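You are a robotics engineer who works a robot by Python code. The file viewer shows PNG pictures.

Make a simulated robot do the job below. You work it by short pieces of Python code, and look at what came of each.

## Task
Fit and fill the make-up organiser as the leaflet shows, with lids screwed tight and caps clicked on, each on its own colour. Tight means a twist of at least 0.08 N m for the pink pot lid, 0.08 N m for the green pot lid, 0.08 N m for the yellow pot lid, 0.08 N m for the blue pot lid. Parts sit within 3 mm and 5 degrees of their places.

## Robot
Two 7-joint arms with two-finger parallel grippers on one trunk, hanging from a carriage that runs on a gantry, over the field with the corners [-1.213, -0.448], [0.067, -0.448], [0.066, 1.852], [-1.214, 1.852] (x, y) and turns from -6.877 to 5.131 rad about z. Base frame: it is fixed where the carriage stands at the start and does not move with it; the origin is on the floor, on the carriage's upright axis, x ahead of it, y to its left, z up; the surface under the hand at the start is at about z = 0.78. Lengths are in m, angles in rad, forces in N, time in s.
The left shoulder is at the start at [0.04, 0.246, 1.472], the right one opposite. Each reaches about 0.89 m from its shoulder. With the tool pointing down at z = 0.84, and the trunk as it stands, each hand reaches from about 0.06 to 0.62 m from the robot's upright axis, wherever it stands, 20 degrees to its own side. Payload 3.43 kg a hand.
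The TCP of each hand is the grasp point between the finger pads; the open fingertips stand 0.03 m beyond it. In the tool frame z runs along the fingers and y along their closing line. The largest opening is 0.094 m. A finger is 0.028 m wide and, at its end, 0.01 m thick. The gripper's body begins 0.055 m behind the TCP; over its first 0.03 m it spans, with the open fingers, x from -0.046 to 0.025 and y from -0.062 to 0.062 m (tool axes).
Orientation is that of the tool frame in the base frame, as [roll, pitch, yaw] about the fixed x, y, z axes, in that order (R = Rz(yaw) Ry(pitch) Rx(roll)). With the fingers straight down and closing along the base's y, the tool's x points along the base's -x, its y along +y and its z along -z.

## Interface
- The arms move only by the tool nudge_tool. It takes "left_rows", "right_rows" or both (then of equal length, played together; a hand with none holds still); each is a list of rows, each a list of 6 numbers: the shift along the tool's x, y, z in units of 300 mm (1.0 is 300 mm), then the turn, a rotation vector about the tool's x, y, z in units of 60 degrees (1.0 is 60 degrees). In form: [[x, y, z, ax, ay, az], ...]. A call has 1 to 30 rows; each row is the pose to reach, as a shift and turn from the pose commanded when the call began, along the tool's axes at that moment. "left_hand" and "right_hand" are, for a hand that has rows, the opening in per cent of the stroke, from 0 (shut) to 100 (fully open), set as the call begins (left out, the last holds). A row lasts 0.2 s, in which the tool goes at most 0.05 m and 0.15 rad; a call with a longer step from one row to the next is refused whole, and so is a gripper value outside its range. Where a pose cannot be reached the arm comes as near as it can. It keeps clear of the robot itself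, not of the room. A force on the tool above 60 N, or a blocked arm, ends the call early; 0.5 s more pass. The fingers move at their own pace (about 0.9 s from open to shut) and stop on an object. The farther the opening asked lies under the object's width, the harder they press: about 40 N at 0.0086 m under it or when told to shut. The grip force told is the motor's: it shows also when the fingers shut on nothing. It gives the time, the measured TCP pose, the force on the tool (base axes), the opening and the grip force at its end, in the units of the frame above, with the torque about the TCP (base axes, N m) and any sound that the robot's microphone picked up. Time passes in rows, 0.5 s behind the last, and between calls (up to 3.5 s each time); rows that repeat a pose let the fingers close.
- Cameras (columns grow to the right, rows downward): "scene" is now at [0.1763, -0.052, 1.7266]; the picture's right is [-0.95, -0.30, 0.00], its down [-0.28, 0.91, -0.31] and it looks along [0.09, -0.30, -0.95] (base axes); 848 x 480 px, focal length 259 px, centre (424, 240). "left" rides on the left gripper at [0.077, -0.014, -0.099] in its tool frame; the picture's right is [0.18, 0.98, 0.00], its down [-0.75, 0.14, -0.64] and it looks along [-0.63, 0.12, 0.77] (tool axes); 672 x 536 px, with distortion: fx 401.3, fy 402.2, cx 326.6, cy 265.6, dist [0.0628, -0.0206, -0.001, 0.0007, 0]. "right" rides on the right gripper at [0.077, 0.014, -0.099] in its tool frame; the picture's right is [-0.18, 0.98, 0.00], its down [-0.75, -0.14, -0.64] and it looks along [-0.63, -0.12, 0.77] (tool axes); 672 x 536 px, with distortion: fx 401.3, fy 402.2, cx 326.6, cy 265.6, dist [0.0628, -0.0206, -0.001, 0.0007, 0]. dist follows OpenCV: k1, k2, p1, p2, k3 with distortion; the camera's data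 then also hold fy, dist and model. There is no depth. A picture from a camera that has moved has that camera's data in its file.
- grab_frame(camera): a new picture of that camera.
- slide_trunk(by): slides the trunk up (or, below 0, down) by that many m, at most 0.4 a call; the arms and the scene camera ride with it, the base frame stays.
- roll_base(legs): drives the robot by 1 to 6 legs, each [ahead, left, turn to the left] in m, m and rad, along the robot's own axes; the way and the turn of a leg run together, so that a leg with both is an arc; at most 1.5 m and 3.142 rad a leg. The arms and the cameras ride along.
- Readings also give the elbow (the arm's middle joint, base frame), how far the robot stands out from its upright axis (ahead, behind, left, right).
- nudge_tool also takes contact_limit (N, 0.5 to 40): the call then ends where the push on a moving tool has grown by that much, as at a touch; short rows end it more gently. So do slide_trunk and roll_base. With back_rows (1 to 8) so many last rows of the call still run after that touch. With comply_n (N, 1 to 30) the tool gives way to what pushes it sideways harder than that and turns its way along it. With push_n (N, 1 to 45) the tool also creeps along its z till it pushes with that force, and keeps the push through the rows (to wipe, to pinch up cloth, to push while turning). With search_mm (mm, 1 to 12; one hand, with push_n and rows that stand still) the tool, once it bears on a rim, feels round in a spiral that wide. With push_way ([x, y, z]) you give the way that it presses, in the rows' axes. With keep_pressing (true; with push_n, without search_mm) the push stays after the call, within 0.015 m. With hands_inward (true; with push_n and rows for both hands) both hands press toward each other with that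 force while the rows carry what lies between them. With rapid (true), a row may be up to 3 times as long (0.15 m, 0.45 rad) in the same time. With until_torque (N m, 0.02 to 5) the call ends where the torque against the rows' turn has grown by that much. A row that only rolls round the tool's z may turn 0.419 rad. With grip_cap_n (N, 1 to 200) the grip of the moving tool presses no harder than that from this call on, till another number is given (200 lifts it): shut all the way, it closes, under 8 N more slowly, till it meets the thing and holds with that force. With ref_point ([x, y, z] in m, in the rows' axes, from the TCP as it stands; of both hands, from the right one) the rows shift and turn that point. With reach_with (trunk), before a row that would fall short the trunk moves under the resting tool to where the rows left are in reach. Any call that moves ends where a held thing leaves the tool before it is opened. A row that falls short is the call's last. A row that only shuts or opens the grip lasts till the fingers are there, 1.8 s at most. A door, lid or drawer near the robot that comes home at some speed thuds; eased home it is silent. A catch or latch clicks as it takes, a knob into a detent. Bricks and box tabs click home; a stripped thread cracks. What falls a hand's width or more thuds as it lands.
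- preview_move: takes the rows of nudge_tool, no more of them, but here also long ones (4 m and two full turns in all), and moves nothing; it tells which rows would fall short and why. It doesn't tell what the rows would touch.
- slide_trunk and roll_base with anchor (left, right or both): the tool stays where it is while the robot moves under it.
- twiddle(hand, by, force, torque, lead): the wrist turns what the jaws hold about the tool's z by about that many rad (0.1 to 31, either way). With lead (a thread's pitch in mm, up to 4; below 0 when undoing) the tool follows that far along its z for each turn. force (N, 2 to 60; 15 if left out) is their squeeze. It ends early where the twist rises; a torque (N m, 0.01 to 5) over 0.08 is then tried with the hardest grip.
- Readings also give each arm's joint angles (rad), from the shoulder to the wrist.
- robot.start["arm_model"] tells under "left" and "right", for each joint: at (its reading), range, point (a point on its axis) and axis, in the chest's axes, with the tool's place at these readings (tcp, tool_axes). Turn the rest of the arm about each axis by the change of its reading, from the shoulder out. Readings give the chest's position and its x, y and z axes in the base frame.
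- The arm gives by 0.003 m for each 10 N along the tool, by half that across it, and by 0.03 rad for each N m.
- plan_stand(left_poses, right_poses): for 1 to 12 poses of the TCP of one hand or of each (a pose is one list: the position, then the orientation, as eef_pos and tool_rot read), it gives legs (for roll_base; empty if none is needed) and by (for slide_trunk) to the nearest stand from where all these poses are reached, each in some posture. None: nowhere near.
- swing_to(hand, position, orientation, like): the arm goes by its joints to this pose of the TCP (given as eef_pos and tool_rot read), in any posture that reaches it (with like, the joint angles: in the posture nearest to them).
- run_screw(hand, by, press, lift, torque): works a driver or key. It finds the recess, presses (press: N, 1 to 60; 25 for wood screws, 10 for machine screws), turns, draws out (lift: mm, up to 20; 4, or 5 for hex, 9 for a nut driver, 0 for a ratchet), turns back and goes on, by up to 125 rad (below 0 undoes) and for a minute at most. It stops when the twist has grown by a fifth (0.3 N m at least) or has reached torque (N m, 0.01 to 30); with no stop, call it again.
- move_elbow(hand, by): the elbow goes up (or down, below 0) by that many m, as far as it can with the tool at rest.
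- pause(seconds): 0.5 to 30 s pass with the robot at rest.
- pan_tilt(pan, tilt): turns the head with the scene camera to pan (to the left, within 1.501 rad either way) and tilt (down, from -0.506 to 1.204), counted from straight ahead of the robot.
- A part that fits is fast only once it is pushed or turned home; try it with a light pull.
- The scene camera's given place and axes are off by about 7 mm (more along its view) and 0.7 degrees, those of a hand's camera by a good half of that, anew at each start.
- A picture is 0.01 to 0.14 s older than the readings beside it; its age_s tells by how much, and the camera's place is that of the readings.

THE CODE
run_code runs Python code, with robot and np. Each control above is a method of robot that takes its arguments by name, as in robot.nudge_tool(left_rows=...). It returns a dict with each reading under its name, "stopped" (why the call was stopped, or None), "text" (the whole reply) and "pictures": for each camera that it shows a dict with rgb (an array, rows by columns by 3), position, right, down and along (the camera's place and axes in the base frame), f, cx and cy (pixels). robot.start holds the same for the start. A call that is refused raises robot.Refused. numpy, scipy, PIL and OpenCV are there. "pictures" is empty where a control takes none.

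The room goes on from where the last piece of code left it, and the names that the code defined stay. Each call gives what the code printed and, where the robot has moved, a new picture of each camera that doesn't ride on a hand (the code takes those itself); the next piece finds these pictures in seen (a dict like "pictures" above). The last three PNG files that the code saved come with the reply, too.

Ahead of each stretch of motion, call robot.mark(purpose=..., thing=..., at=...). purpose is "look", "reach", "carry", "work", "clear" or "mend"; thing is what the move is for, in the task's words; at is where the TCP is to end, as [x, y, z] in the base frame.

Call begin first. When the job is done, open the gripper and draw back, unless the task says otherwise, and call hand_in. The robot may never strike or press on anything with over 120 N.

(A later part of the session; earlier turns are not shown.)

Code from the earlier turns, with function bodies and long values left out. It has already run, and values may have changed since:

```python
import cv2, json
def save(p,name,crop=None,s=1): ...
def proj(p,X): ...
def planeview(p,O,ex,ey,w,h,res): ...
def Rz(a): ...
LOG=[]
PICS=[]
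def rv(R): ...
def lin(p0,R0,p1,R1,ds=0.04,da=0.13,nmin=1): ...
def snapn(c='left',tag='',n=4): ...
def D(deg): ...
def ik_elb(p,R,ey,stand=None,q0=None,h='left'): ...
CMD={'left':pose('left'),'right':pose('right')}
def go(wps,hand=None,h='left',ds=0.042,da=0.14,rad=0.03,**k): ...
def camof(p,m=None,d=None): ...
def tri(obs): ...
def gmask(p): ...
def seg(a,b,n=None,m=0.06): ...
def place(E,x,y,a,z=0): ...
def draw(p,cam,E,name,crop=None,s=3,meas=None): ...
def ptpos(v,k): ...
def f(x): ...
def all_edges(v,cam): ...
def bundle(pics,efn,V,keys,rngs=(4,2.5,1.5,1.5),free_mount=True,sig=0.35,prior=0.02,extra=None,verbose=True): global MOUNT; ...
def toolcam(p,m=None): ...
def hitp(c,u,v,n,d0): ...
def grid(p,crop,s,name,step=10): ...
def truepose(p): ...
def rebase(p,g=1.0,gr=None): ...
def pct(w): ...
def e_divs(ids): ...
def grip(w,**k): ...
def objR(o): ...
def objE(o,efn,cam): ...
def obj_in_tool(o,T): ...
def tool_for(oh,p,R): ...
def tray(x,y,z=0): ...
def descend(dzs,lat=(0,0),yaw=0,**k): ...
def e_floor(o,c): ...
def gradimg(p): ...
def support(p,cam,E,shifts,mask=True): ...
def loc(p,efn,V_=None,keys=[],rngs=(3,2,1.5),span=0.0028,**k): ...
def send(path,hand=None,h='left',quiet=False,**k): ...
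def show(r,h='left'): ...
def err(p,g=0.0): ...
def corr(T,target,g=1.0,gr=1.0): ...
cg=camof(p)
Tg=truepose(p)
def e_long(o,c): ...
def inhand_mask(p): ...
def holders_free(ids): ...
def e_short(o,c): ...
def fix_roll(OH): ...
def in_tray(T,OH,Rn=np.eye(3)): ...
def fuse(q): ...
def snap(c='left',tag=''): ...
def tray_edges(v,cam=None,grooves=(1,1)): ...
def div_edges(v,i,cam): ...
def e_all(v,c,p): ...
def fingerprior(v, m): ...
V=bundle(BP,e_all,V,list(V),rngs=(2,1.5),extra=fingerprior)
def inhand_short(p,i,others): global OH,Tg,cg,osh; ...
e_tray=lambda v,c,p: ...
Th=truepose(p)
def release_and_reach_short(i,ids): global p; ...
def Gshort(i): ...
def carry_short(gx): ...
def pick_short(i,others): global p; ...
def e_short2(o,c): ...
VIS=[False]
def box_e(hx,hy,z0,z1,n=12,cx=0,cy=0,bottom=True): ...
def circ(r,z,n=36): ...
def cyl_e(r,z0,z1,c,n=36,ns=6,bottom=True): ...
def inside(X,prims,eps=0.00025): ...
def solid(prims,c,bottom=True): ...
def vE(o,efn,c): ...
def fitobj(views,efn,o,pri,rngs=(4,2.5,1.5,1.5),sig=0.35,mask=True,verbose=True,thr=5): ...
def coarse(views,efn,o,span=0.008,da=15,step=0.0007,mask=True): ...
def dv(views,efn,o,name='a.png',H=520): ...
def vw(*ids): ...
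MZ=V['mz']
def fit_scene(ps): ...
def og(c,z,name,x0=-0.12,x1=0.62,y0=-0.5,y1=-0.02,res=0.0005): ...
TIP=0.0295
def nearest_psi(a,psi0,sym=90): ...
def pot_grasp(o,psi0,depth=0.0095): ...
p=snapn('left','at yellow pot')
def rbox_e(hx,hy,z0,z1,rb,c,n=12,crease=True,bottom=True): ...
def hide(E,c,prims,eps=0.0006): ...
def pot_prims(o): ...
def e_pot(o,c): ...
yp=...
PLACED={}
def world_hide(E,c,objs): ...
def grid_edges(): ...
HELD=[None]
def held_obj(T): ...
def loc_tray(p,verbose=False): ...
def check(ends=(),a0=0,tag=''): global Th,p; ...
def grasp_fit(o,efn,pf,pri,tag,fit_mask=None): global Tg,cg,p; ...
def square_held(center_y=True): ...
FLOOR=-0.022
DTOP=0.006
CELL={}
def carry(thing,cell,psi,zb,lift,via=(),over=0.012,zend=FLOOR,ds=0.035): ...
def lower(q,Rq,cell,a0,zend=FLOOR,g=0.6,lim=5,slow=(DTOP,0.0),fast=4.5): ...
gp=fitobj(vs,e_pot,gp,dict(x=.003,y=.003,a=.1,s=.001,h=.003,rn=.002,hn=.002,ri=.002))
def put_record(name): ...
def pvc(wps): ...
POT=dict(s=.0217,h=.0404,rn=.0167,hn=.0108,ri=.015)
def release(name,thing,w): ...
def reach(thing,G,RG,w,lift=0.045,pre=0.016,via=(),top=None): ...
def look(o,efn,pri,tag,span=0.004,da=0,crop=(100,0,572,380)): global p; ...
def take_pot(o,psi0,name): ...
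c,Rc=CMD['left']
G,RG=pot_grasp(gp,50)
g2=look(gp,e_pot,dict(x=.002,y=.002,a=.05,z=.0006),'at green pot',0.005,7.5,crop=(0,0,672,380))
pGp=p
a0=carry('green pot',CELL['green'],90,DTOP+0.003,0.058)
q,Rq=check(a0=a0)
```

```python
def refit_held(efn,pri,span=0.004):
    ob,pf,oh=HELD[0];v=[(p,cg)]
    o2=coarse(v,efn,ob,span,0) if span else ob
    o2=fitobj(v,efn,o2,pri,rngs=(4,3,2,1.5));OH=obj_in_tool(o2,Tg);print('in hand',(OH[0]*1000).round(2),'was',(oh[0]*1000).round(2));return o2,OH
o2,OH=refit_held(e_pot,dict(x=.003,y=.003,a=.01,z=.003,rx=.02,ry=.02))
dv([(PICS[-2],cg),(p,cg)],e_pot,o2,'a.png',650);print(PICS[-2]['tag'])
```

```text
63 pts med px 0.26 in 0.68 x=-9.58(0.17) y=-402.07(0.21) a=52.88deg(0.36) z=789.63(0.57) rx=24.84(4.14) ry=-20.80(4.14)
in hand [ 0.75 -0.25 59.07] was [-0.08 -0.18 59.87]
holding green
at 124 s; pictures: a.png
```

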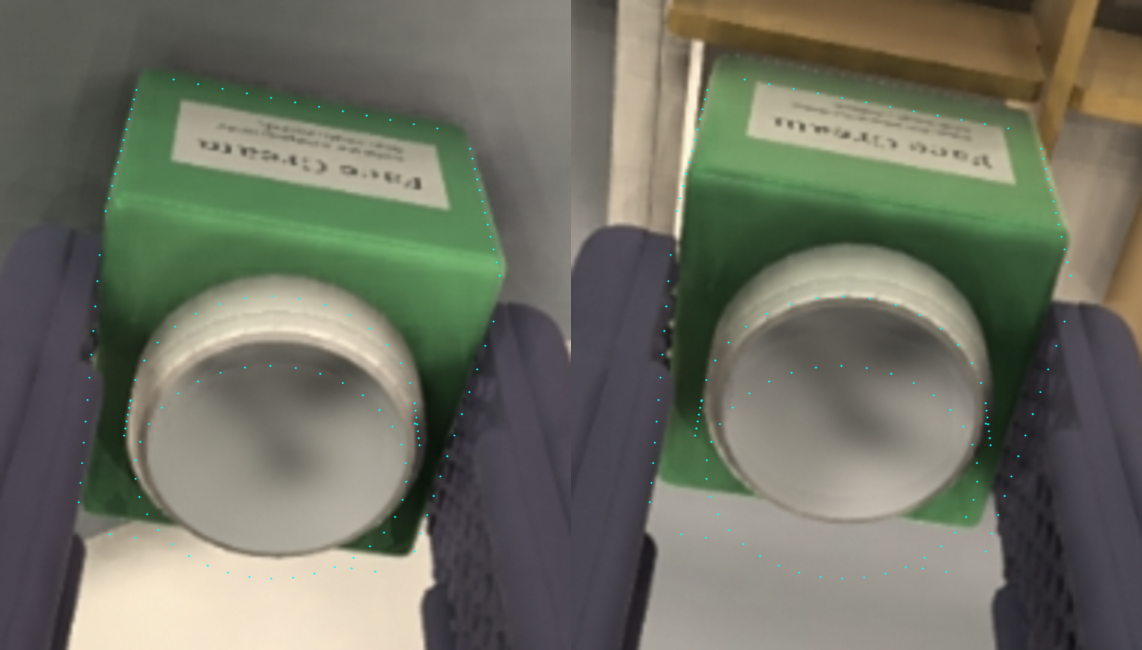

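```python
ob,pf,oh=HELD[0];best=[]
for dz in np.arange(-0.009,0.0011,0.001):
    q_=dict(ob,z=ob['z']+dz);a=np.arange(-0.004,0.0041,0.0005);u=Tg[1][:,0];sh=np.array([x*u for x in a])
    s=support(p,cg,vE(q_,e_pot,cg),sh);best.append((s.max(),dz,a[s.argmax()]));print(np.round(best[-1],4))
_,dz,dx=max(best);q_=dict(ob,z=ob['z']+dz,x=ob['x']+dx*u[0],y=ob['y']+dx*u[1])
o2=fitobj([(p,cg)],e_pot,q_,dict(x=.003,y=.003,a=.01,z=.003,rx=.03,ry=.03),rngs=(4,3,2,1.5));OH=obj_in_tool(o2,Tg);print(OH[0]*1000,rv(OH[1]@D(0))*1000)
dv([(p,cg)],e_pot,o2,'a.png',750)
for l in LOG[-4:]: print(l['t'],l['left_grip_width'],l['left_finger_force'],l['left_ft_force'],l['stopped'])
```

```text
[888.6021  -0.009    0.0005]
[900.0621  -0.008    0.001 ]
[884.229   -0.007    0.0015]
[846.9351  -0.006    0.002 ]
[797.9425  -0.005    0.0025]
[729.4446  -0.004    0.003 ]
[655.9502  -0.003    0.0025]
[624.9756  -0.002    0.003 ]
[589.0759  -0.001    0.0035]
[563.7164  -0.       0.0005]
[580.5805   0.001    0.0005]
111 pts med px 0.43 in 0.61 x=-10.61(0.15) y=-401.48(0.20) a=53.12deg(0.32) z=780.20(0.25) rx=10.32(4.27) ry=34.88(3.79)
[ 0.5855 -1.4151 68.5074] [ 32.8381 -13.8415  -7.9153]
119.0 0.0596 0.0 [0.3, 0.4, 0.5] None
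119.7 0.0596 0.1 [0.4, -0.5, 0.6] None
121.0 0.0426 40.0 [0.2, 0.6, 0.3] None
123.9 0.0426 40.4 [-0.1, 0.9, -1.3] None
at 124 s; pictures: a.png
```

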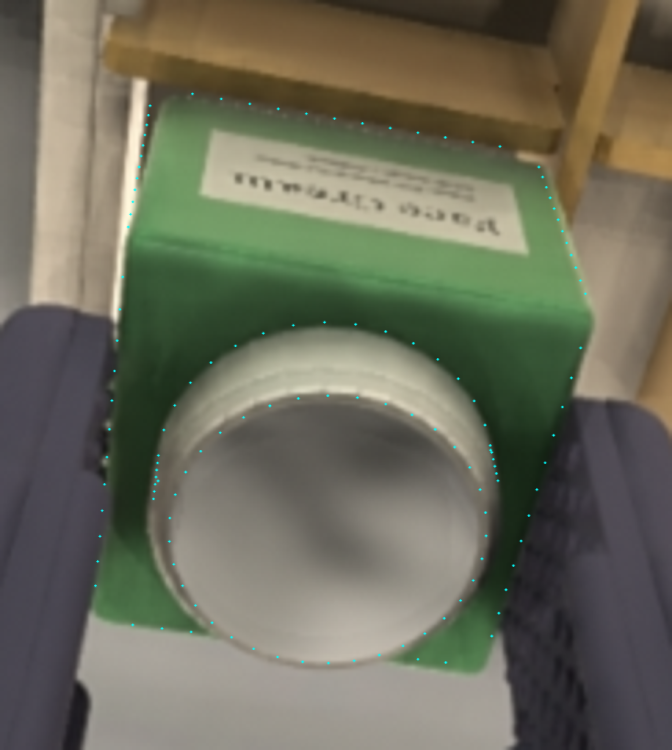

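```python
def label_e(o,c):
    L=[];w,z0,z1,s=o['lw'],o['l0'],o['l1'],o['s']+0.0002
    F=np.vstack([seg((s,-w,z0),(s,w,z0),10,.1),seg((s,-w,z1),(s,w,z1),10,.1),seg((s,w,z0),(s,w,z1),5,.15),seg((s,-w,z0),(s,-w,z1),5,.15)])
    for k in range(4):
        E=place(F,0,0,k*np.pi/2);n=Rz(k*np.pi/2)[:,0];v=c-E[:,:3].mean(0)
        if VIS[0] and v@n/np.linalg.norm(v)<0.2: E[:]=np.nan
        L.append(E)
    return np.vstack(L)
_e_pot0=e_pot
def e_potL(o,c): return np.vstack([_e_pot0(o,c),label_e(o,c)])
vs=vw(9,14,17,41)
yl=dict(yp,lw=.0155,l0=.011,l1=.029);yl.update(POT)
yl=fitobj(vs,label_e,yl,dict(lw=.003,l0=.005,l1=.005),rngs=(8,5,3,2))
yl=fitobj(vs+vw(8,10),e_potL,yl,dict(x=.002,y=.002,a=.02,lw=.003,l0=.005,l1=.005,s=.001,h=.002,hn=.002,rn=.001,ri=.001),rngs=(3,2,1.5))
dv(vs[1:],e_potL,yl,'a.png',600)
```

```text
162 pts med px 0.38 in 0.71 lw=16.09(0.04) l0=10.77(0.09) l1=29.17(0.08)
777 pts med px 0.27 in 0.81 x=265.53(0.04) y=-263.69(0.05) a=13.11deg(0.10) lw=16.08(0.05) l0=10.89(0.14) l1=29.39(0.10) s=21.77(0.02) h=40.52(0.10) hn=11.06(0.11) rn=16.75(0.04) ri=14.86(0.04)
at 124 s; pictures: a.png
```

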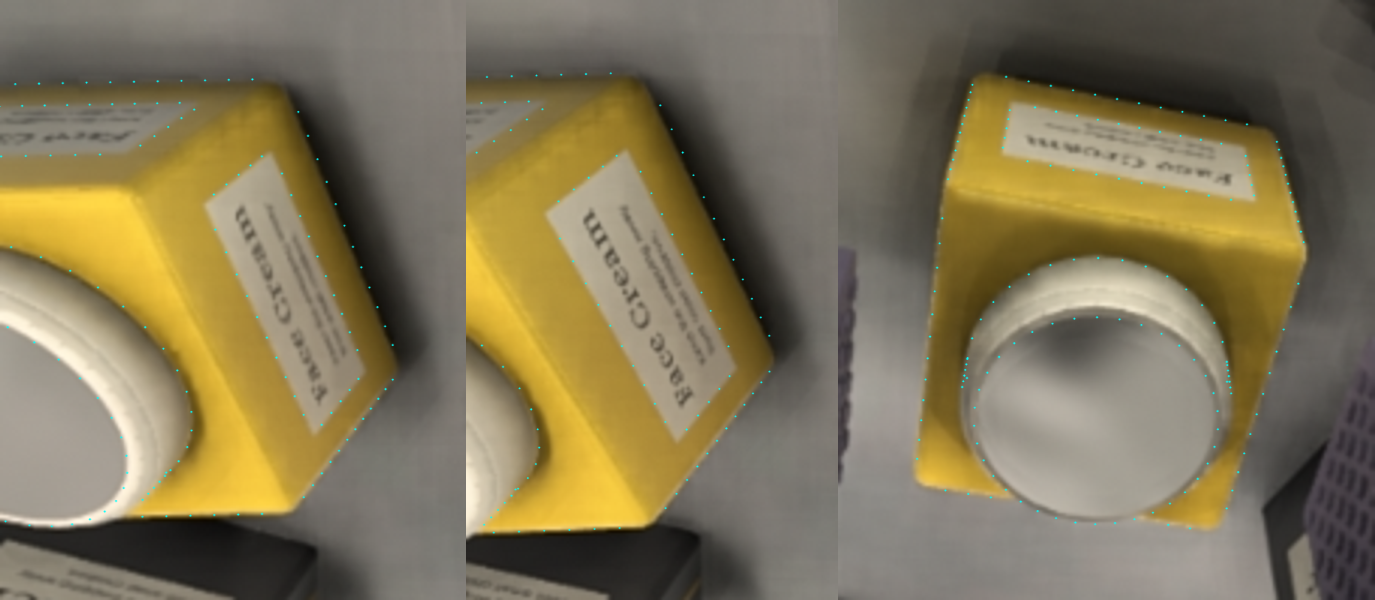

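```python
POT={k:yl[k] for k in('s','h','rn','hn','ri','lw','l0','l1')}
def flatcam(p):
    q=dict(p);q['R']=D(0);q['tcp']=np.zeros(3);return camof(q,None,np.zeros(6))
def inhand_search(p,efn,dims,zr,xr=(-0.004,0.004),pr=(0,),pri=None):
    c=flatcam(p);best=(-1,)
    sh=np.array([(x,y,0) for x in np.arange(xr[0],xr[1]+1e-6,0.0004) for y in(-.0005,0,.0005)])
    for z in np.arange(zr[0],zr[1]+1e-6,0.001):
        for ry in pr:
            o_=dict(dims,x=0,y=0,z=z,a=dims.get('a0',0),rx=0,ry=ry);s=support(p,c,vE(o_,efn,c),sh)
            if s.max()>best[0]: o_['x'],o_['y']=sh[s.argmax(),:2];best=(s.max(),o_)
    return fitobj([(p,c)],efn,best[1],pri or dict(x=.002,y=.001,z=.002,a=.01,rx=.01,ry=.03),rngs=(3,2,1.5,1.5)),c
ims=[]
for pp in [q for q in PICS if q['tag'].startswith('holding') and q['id']>41]+[p]:
    print(pp['id'],pp['tag']);oo,c=inhand_search(pp,e_potL,POT,(-0.070,-0.056),pr=(-.06,-.03,0,.03,.06));ims.append(draw(pp,c,vE(oo,e_potL,c),None,(245,95,415,290),4))
save(np.hstack(ims[-2:]),'a.png')
```

```text
42 holding yellow
142 pts med px 0.32 in 0.74 x=-0.15(0.10) y=0.05(0.15) z=-62.22(0.19) a=0.12deg(0.24) rx=-1.09(3.46) ry=18.26(2.42)
46 holding blue
147 pts med px 0.30 in 0.73 x=0.25(0.11) y=0.15(0.13) z=-59.42(0.23) a=0.07deg(0.25) rx=-1.38(3.07) ry=6.62(2.73)
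50 holding pink
134 pts med px 0.24 in 0.87 x=-0.24(0.11) y=0.19(0.14) z=-61.41(0.22) a=-0.04deg(0.25) rx=3.36(3.17) ry=2.12(2.58)
54 holding green
142 pts med px 0.27 in 0.73 x=0.95(0.11) y=0.28(0.14) z=-60.86(0.24) a=0.08deg(0.25) rx=3.22(3.09) ry=2.90(2.89)
55 
145 pts med px 0.24 in 0.80 x=0.83(0.10) y=0.14(0.13) z=-67.91(0.22) a=0.12deg(0.22) rx=0.97(3.05) ry=5.08(2.32)
at 124 s; pictures: a.png
```

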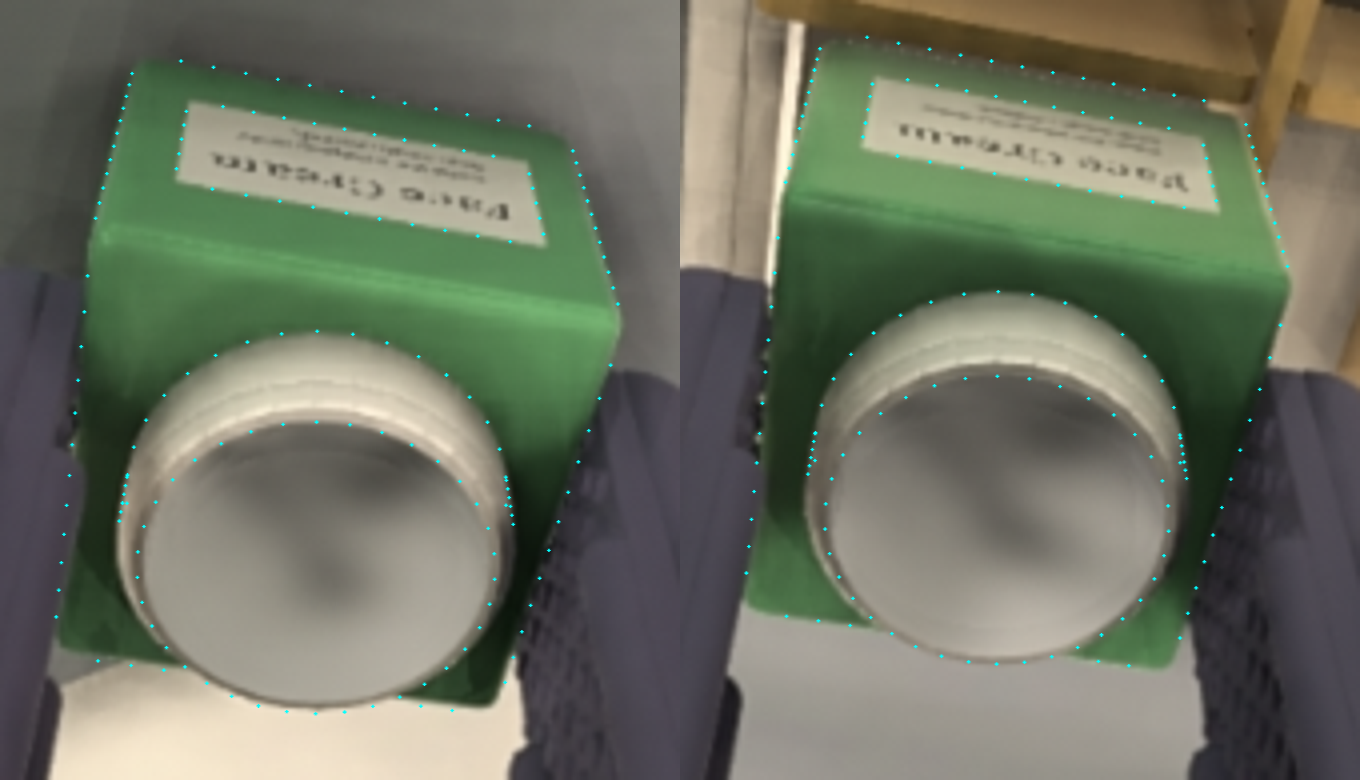

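```python
def set_held(oo,pf,sq=True):
    t=np.array([oo['x'],oo['y'],oo['z']]);R=objR(oo)
    HELD[0]=(oo,pf,(D(0).T@t,D(0).T@R))
    if sq: square_held()
set_held(oo,pot_prims);a0=np.pi/2
q,Rq=in_tray(Th,HELD[0][2]);print(q*1000)
lower(q,Rq,CELL['green'],a0,g=0.75,slow=(0.0,),fast=3.5)
q,Rq=check(a0=a0)
oo,c=inhand_search(p,label_e,POT,(-0.072,-0.060)) if False else inhand_search(p,e_potL,POT,(-0.072,-0.060),pri=dict(x=.002,y=.001,z=.002,a=.005))
save(p,'a.png',(0,0,672,380),2)
```

```text
[-49.1316 -38.139    1.274 ]
t 126.9 p [ 0.1943 -0.1756  0.8629] psi 89.95 F [-0.2, 0.1, 0.9] M [0.05, -0.01, 0.01] w 0.0426 gf 39.7 q [-0.435, 0.319, -0.522, 1.63, -0.087, -1.094, 0.812]
   >> ["stopped in row 13 (left hand): the force on the tool changed by as much as was asked; the commanded pose now lies on the row's line, as far along as the tool got"]
   meas-cmd mm [-0.04 -0.69 -0.01] mrad [-1.   2.6 -3.2] chest z 1.553
true [ 0.1955 -0.1754  0.8629] psi 89.92 | true-cmd mm [ 1.15 -0.48 -0.03] mrad [-2.3  3.1 -3.8]
obj in tray mm [-51.18 -37.95 -22.51] mrad [-6.3  3.1 -2.9]  n 94 d [ 0.9  0.3 -0.1 -0.1 -0.8 -0.5]
119 pts med px 0.30 in 0.75 x=0.77(0.12) y=0.15(0.05) z=-68.60(0.23) a=0.04deg(0.18)
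at 127 s; pictures: scene, a.png
```

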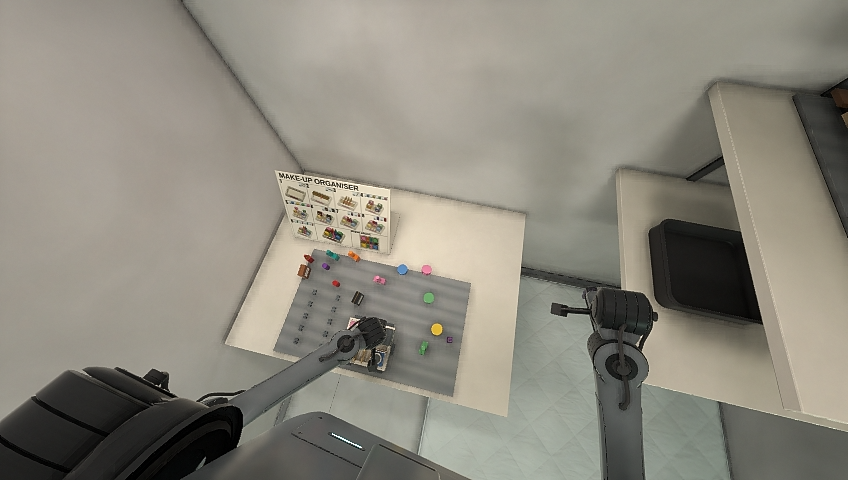

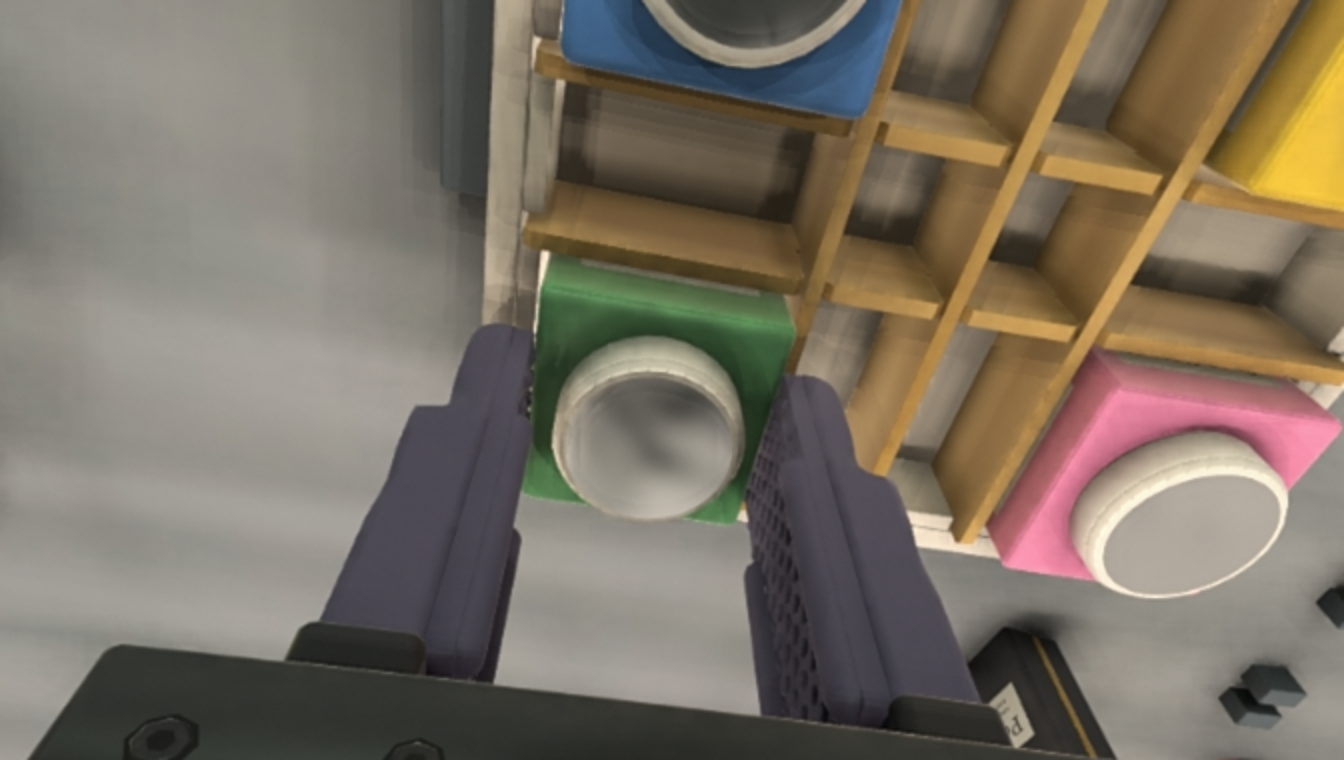

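```python
for q_ in PICS[40:]: print(q_['id'],q_['tag'],q_['tcp'].round(3) if 'tcp' in q_ else '',end=' | ')
def rcyl_e(r,z0,z1,rb,c,n=48,ns=4,top_in=True):
    """silhouette of an upright cylinder with chamfered ends (rb); top_in adds the near top crease"""
    def ring(z,sgn):
        a=np.arange(n)*2*np.pi/n;er=np.stack([np.cos(a),np.sin(a),0*a],1);t=np.stack([-np.sin(a),np.cos(a),0*a],1)
        m=er*(r-rb)+[0,0,z-sgn*rb];v=c-m;nn=np.cross(t,v);nn/=np.linalg.norm(nn,axis=1)[:,None]
        out=(er+[0,0,sgn])/np.sqrt(2);nn*=np.sign((nn*out).sum(1))[:,None]
        f1=(v*er).sum(1)-rb>0;f2=np.full(n,(c[2]-z)*sgn>0)
        nn[f1&f2]=out[f1&f2];E=np.hstack([m+rb*nn,t])
        if VIS[0]:
            E[~f1&~f2]=np.nan
            if not top_in: E[f1&f2]=np.nan
        return E
    return np.vstack([ring(z1,1),ring(z0,-1),cyl_e(r,z0+rb,z1-rb,c,4,ns,False)[4:]])
def e_lid(o,c): return rcyl_e(o['r'],0,o['h'],0.0012,c,top_in=False)
def lid_prims(o): return [('c',o['r'],0,o['h'])]
LID={}
for n,x,y,ids in(('green',.066,-.342,(6,7,8,45)),('pink',.099,-.448,(6,7,8,53)),('blue',.192,-.429,(6,7)),('yellow',.0135,-.238,(8,47))):
    vs=vw(*ids);o_=dict(x=x,y=y,z=MZ,a=0,r=.021,h=.014);o_=coarse(vs,e_lid,o_,0.005,0)
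    print(n,end=' ');LID[n]=fitobj(vs,e_lid,o_,dict(x=.003,y=.003,r=.002,h=.004))
    if n in('green','pink'): dv(vs,e_lid,LID[n],'a.png' if n=='green' else 'b.png',380)
```

```text
40 grid [ 0.232 -0.125  0.904] | 41 at yellow pot [ 0.266 -0.262  0.863] | 42 holding yellow [ 0.264 -0.264  0.848] | 43  [ 0.298 -0.098  0.888] | 44  [ 0.298 -0.099  0.857] | 45 at blue pot [ 0.11  -0.255  0.863] | 46 holding blue [ 0.112 -0.255  0.846] | 47  [ 0.197 -0.101  0.884] | 48  [ 0.194 -0.099  0.856] | 49 at pink pot [-0.07  -0.078  0.869] | 50 holding pink [-0.068 -0.079  0.849] | 51  [ 0.299 -0.174  0.886] | 52  [ 0.296 -0.174  0.857] | 53 at green pot [-0.012 -0.405  0.871] | 54 holding green [-0.01  -0.403  0.849] | 55  [ 0.198 -0.174  0.886] | 56  [ 0.195 -0.176  0.863] | green 178 pts med px 0.44 in 0.62 x=66.16(0.06) y=-342.81(0.12) r=20.54(0.06) h=13.93(0.20)
pink 166 pts med px 0.53 in 0.54 x=97.15(0.10) y=-449.18(0.15) r=21.39(0.10) h=8.00(0.43)
blue 112 pts med px 0.12 in 0.95 x=191.31(0.19) y=-428.80(0.15) r=20.16(0.12) h=14.98(0.57)
yellow 39 pts med px 0.14 in 0.92 x=13.68(0.33) y=-237.71(0.34) r=20.28(0.38) h=15.24(1.43)
at 127 s; pictures: a.png, b.png
```

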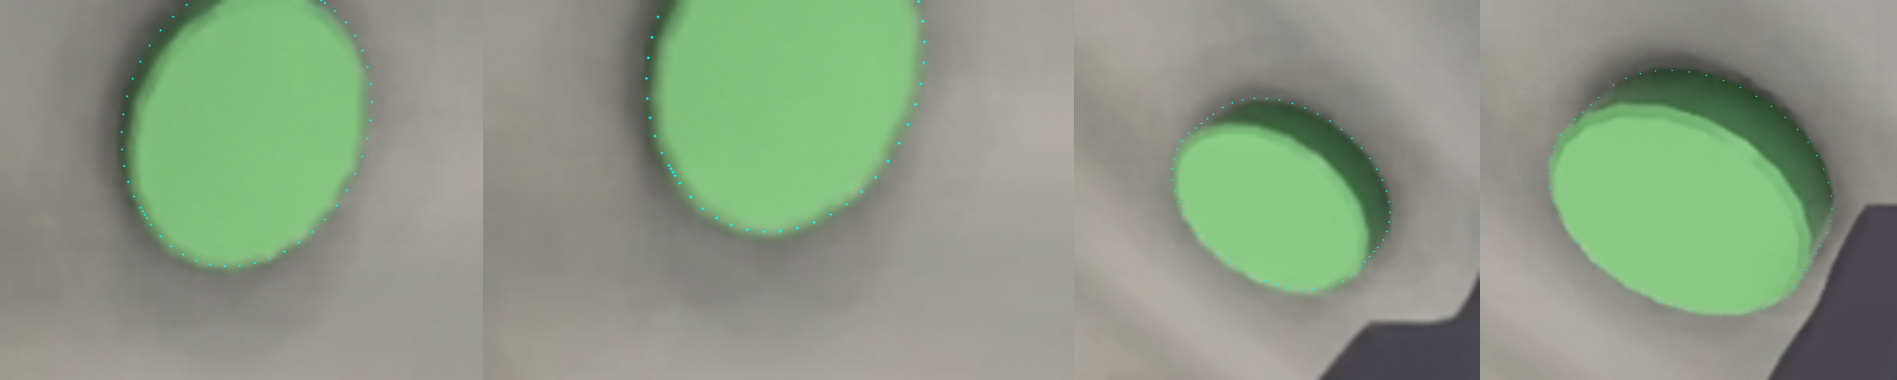

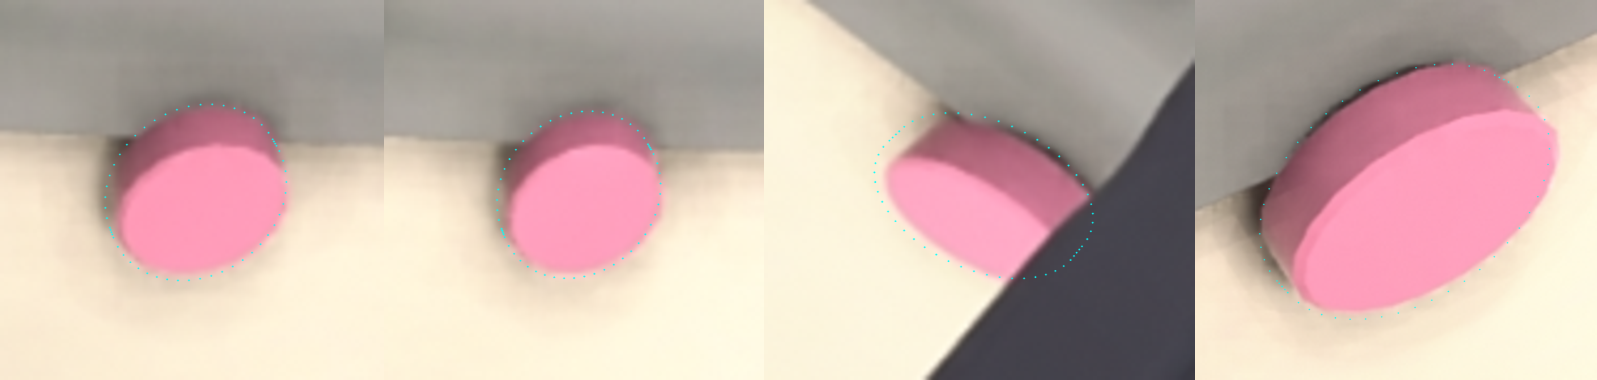

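```python
vs=vw(6,7,8,53)
for rx in(0.1,0.2):
    o_=dict(x=.099,y=-.447,z=MZ-0.002,a=0,r=.0202,h=.0145,rx=rx,ry=0);o_=coarse(vs,e_lid,o_,0.005,0)
    pk=fitobj(vs,e_lid,o_,dict(x=.003,y=.003,z=.004,rx=.2,ry=.1,r=.0005,h=.001))
dv(vs,e_lid,pk,'a.png',380);LID['pink']=pk
c=camof(PICS[49]);im=planeview(c,[-0.03,V['my']+V['mb'],MZ+0.005],[-1,0,0],[0,0,-1],0.06,0.02,0.00005);save(im,'b.png')
```

```text
193 pts med px 0.21 in 0.85 x=97.80(0.15) y=-446.89(0.27) z=784.29(0.40) rx=278.75(16.52) ry=-13.62(10.86) r=20.36(0.08) h=14.37(0.49)
193 pts med px 0.22 in 0.85 x=97.78(0.15) y=-446.86(0.27) z=784.26(0.40) rx=281.28(16.20) ry=-12.74(10.86) r=20.34(0.08) h=14.46(0.48)
at 127 s; pictures: a.png, b.png
```

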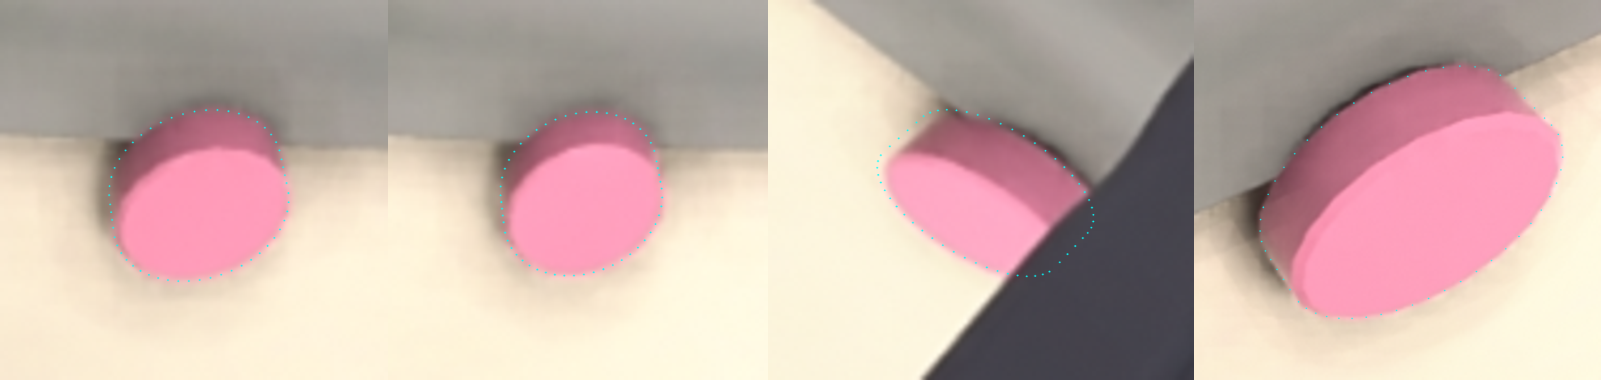

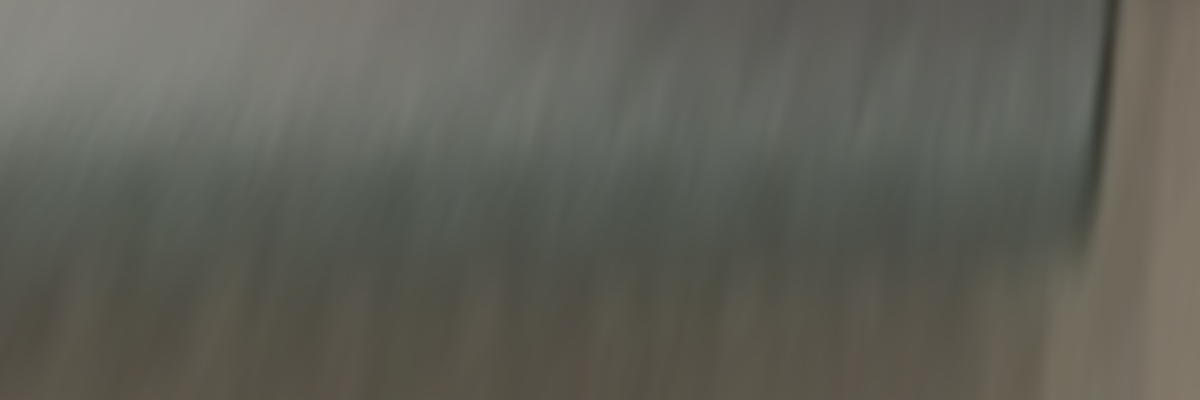

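```python
for n in LID: LID[n].update(r=.0203,h=.0145)
def lid_grasp(o,psi):
    R=objR(o);return np.array([o['x'],o['y'],o['z']])+R[:,2]*(0.0035+TIP),R@D(psi)
G,RG=lid_grasp(LID['green'],150)
c,Rc=CMD['left'];pvc([(c+[0,0,.04],Rc),(G+[0,0,.08],RG),(G,RG),(G+[0,0,.07],RG),(tray(*CELL['green'],.08),D(180)),(tray(*CELL['green'],.052),D(180)),(tray(*CELL['green'],.052),D(60)),(tray(*CELL['green'],.052),D(-60)),(tray(*CELL['green'],.052),D(-170))])
release('green','green pot',0.056)
for n in PLACED: PLACED[n][0].update(z=V['tz']+FLOOR,**POT)
reach('green lid',G,RG,None,pre=0.018,top=0.9)
l2=look(LID['green'],e_lid,dict(x=.002,y=.002,z=.0005,r=.0005,h=.001),'at green lid',0.004)
```

```text
every row is in reach
t 130.6 p [ 0.066  -0.3421  0.839 ] psi 149.89 F [-0.8, 0.0, -0.3] M [0.02, -0.03, 0.01] w 0.0561 gf 0.0 q [0.049, -0.178, -0.367, 0.979, 0.302, -1.07, 1.29]
   meas-cmd mm [-0.16  0.71  0.95] mrad [ 1.4  1.5 -2. ] chest z 1.5531
true [ 0.0665 -0.3425  0.8382] psi 149.85 | true-cmd mm [0.29 0.34 0.13] mrad [ 2.2  2.9 -2.6]
56 pts med px 0.20 in 0.84 x=66.47(0.31) y=-342.15(0.13) z=787.06(0.49) r=20.41(0.13) h=14.03(0.45)
at 131 s; pictures: scene, a.png
```

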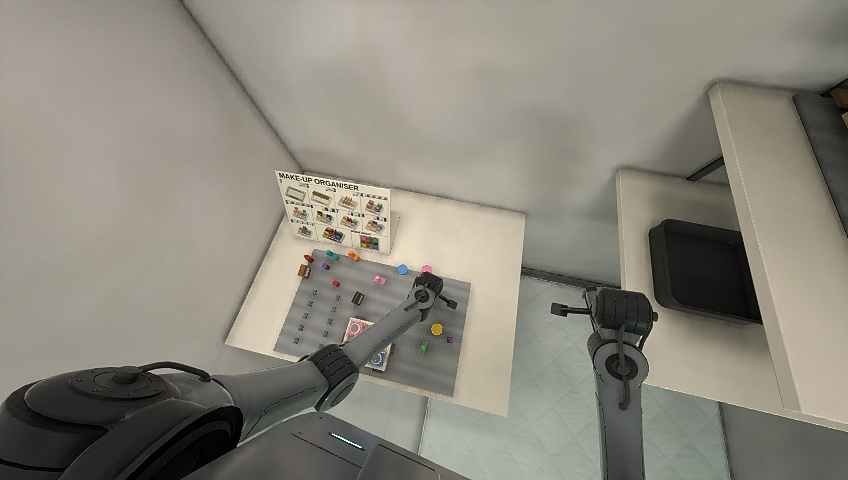

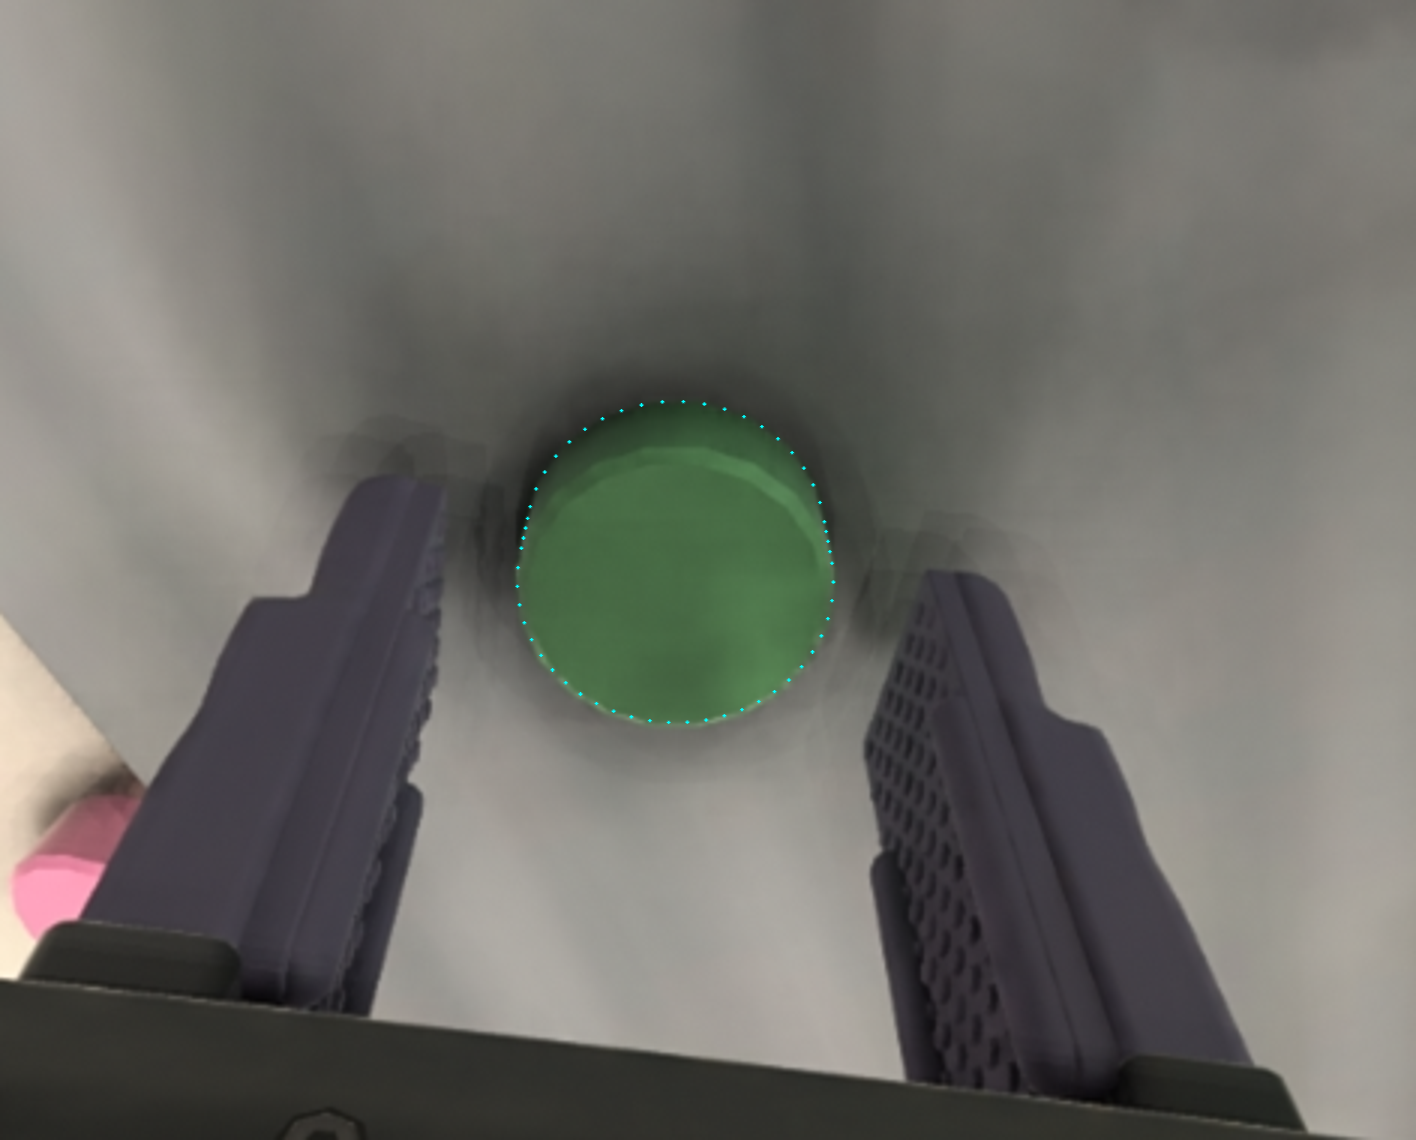

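```python
LDIM=dict(r=.0204,h=.014)
def take_lid(o,psi,name,cap=12):
    global p
    G,RG=lid_grasp(o,psi)
    send(lin(*CMD['left'],*corr(truepose(p),(G,RG),0.7,0.5),ds=0.010),quiet=True)
    grip(0,grip_cap_n=cap)
    p=snapn('left','holding lid '+name);p['d']=np.zeros(6)
    return lid_in_hand()
def lid_in_hand(zr=(-0.036,-0.030),tiltsd=0.01):
    oo,c=inhand_search(p,e_lid,LDIM,zr,pri=dict(x=.002,y=.001,z=.001,ry=tiltsd))
    oo['square']=False;draw(p,c,vE(oo,e_lid,c),'b.png',(230,130,430,330),4);return oo
oo=take_lid(l2,150,'green');print(p['tcp'],p['R'][:,2])
```

```text
t 133.2 p [ 0.0658 -0.3423  0.8198] psi 149.89 F [0.3, -0.6, 0.0] M [0.01, -0.01, -0.03] w 0.0397 gf 7.6 q [0.091, -0.176, -0.367, 0.869, 0.239, -1.005, 1.358]
   meas-cmd mm [-0.44  0.2  -0.16] mrad [ 0.2  3.3 -2.7] chest z 1.5532
48 pts med px 0.20 in 0.92 x=-0.04(0.22) y=0.01(0.08) z=-32.35(0.30) ry=3.39(9.31)
[ 0.0663 -0.3421  0.8193] [-0.0038  0.0011 -1.    ]
at 133 s; pictures: scene, b.png
```

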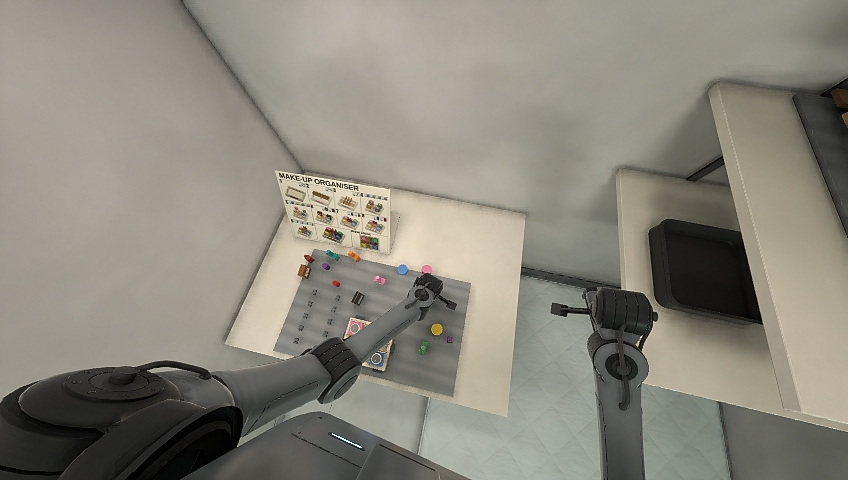

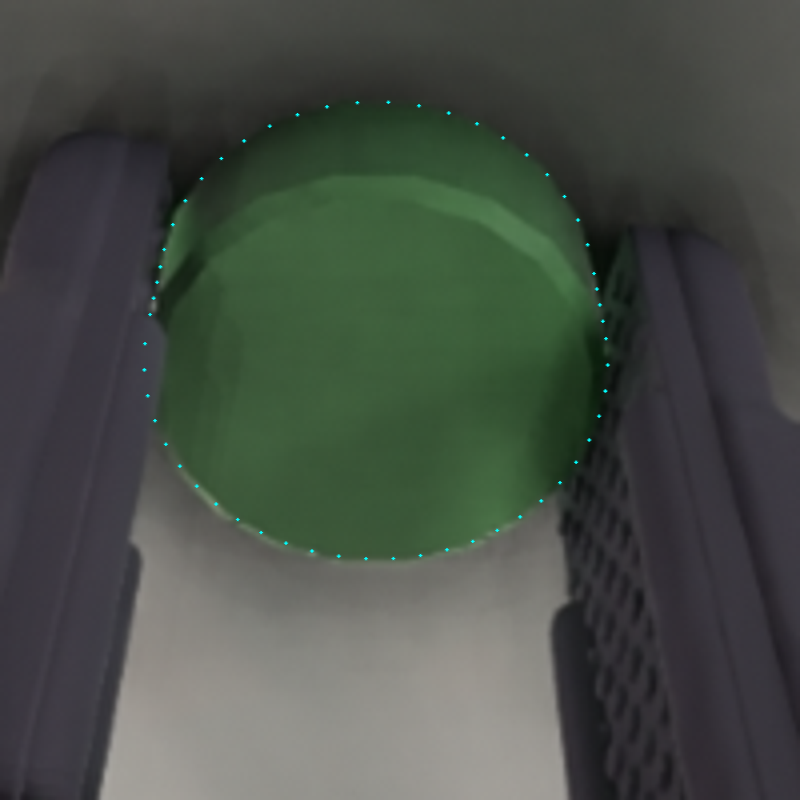

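```python
NECK=FLOOR+POT['h']+POT['hn'];print(NECK)
def set_lid(oo):
    set_held(oo,lid_prims,sq=False)
def carry_lid(name,psi=180,lift=0.075,via=()):
    ob=PLACED[name][0];OH=HELD[0][2];c,Rc=CMD['left']
    HR=D(psi);Ht=np.array([ob['x'],ob['y'],V['tz']+NECK+0.008])-HR@OH[0]
    robot.mark(purpose='carry',thing=name+' pot lid',at=(Ht-[0,0,0.014]).tolist())
    top=max(c[2]+lift,Ht[2]+0.012)
    go([(np.r_[c[:2],top],Rc)]+list(via)+[(np.r_[Ht[:2],top],HR),(Ht,HR)],ds=0.035,rad=0.012)
def masked_for(p,c,objs):
    q=dict(p);m=gmask(p).astype(np.uint8).copy()
    for ob,pf in objs:
        for pr in pf(ob):
            if pr[0]=='c': X=np.vstack([circ(pr[1],pr[2])[:,:3],circ(pr[1],pr[3])[:,:3]])
            else: X=np.array([(sx*pr[1],sy*pr[2],z) for sx in(1,-1) for sy in(1,-1) for z in pr[3:5]])
            X=X@objR(ob).T+[ob['x'],ob['y'],ob['z']]
            if ((X-c['position'])@c['along']).min()<0.03: continue
            hull=cv2.convexHull(np.clip(proj(c,X),-2000,2000).astype(np.int32));mm=np.zeros_like(m);cv2.fillPoly(mm,[hull],1);m|=cv2.dilate(mm,np.ones((7,7),np.uint8))
    q['mask']=m>0;return q
def tray_xy(ob): return Rz(-V['tyaw'])@(np.array([ob['x'],ob['y'],ob['z']])-tray(0,0))
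def e_pot_top(o,c):
    E=e_pot(o,c)
    if VIS[0]: E=E.copy();E[E[:,2]<0.031]=np.nan
    return E
def fit_pot_in_tray(name,p,extra=(),verbose=True):
    c=camof(p);pm=masked_for(p,c,([held_obj(truepose(p))] if HELD[0] else [])+list(extra))
    ob=dict(PLACED[name][0],rx=0,ry=0);ob=fitobj([(pm,c)],e_pot_top,ob,dict(x=.001,y=.001,a=.04),rngs=(4,3,2,1.5),verbose=verbose)
    print(name,'pot in tray',(tray_xy(ob)*1000).round(2),'yaw',round((np.degrees(ob['a']-V['tyaw'])+45)%90-45,2));p['meas']=pm['meas']
    return ob
def lid_check(name):
    global p,Th
    p=snapn('left','lid over '+name);oo=lid_in_hand();set_lid(oo);loc_tray(p);err(p);Th=truepose(p)
    ob=fit_pot_in_tray(name,p);PLACED[name]=(ob,pot_prims);lo=held_obj(Th)[0]
    e=np.array([ob['x']-lo['x'],ob['y']-lo['y'],ob['z']+POT['h']+POT['hn']-lo['z']]);print('neck - lid mm',(e*1000).round(2),'tool z',Th[1][:,2])
    draw(p,camof(p),vE(ob,e_pot_top,camof(p)),'a.png',(0,0,672,380),2,p['meas']);return e
set_lid(oo);carry_lid('green');e=lid_check('green')
```

```text
0.029587917018245743
t 135.7 p [ 0.1945 -0.1752  0.8876] psi 179.62 F [0.0, -0.1, -0.1] M [-0.02, 0.02, -0.02] w 0.0397 gf 11.1 q [-0.597, -0.059, -0.248, 1.717, 0.419, -1.107, 1.496]
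   meas-cmd mm [-0.66 -0.57  0.18] mrad [-0.6  4.  -6.6] chest z 1.5508
37 pts med px 0.31 in 0.65 x=1.03(0.26) y=-0.34(0.09) z=-36.37(0.39) ry=-1.37(9.34)
true [ 0.1948 -0.1762  0.8874] psi 179.71 | true-cmd mm [-0.39 -1.52  0.  ] mrad [ 0.1  4.5 -5. ]
14 pts med px 0.09 in 0.86 x=195.30(0.35) y=-174.34(0.21) a=90.17deg(0.94)
green pot in tray [-51.08 -37.65 -22.  ] yaw 0.08
neck - lid mm [ 1.73  1.46 -3.99] tool z [-0.0045  0.0001 -1.    ]
at 136 s; pictures: scene, b.png, a.png
```

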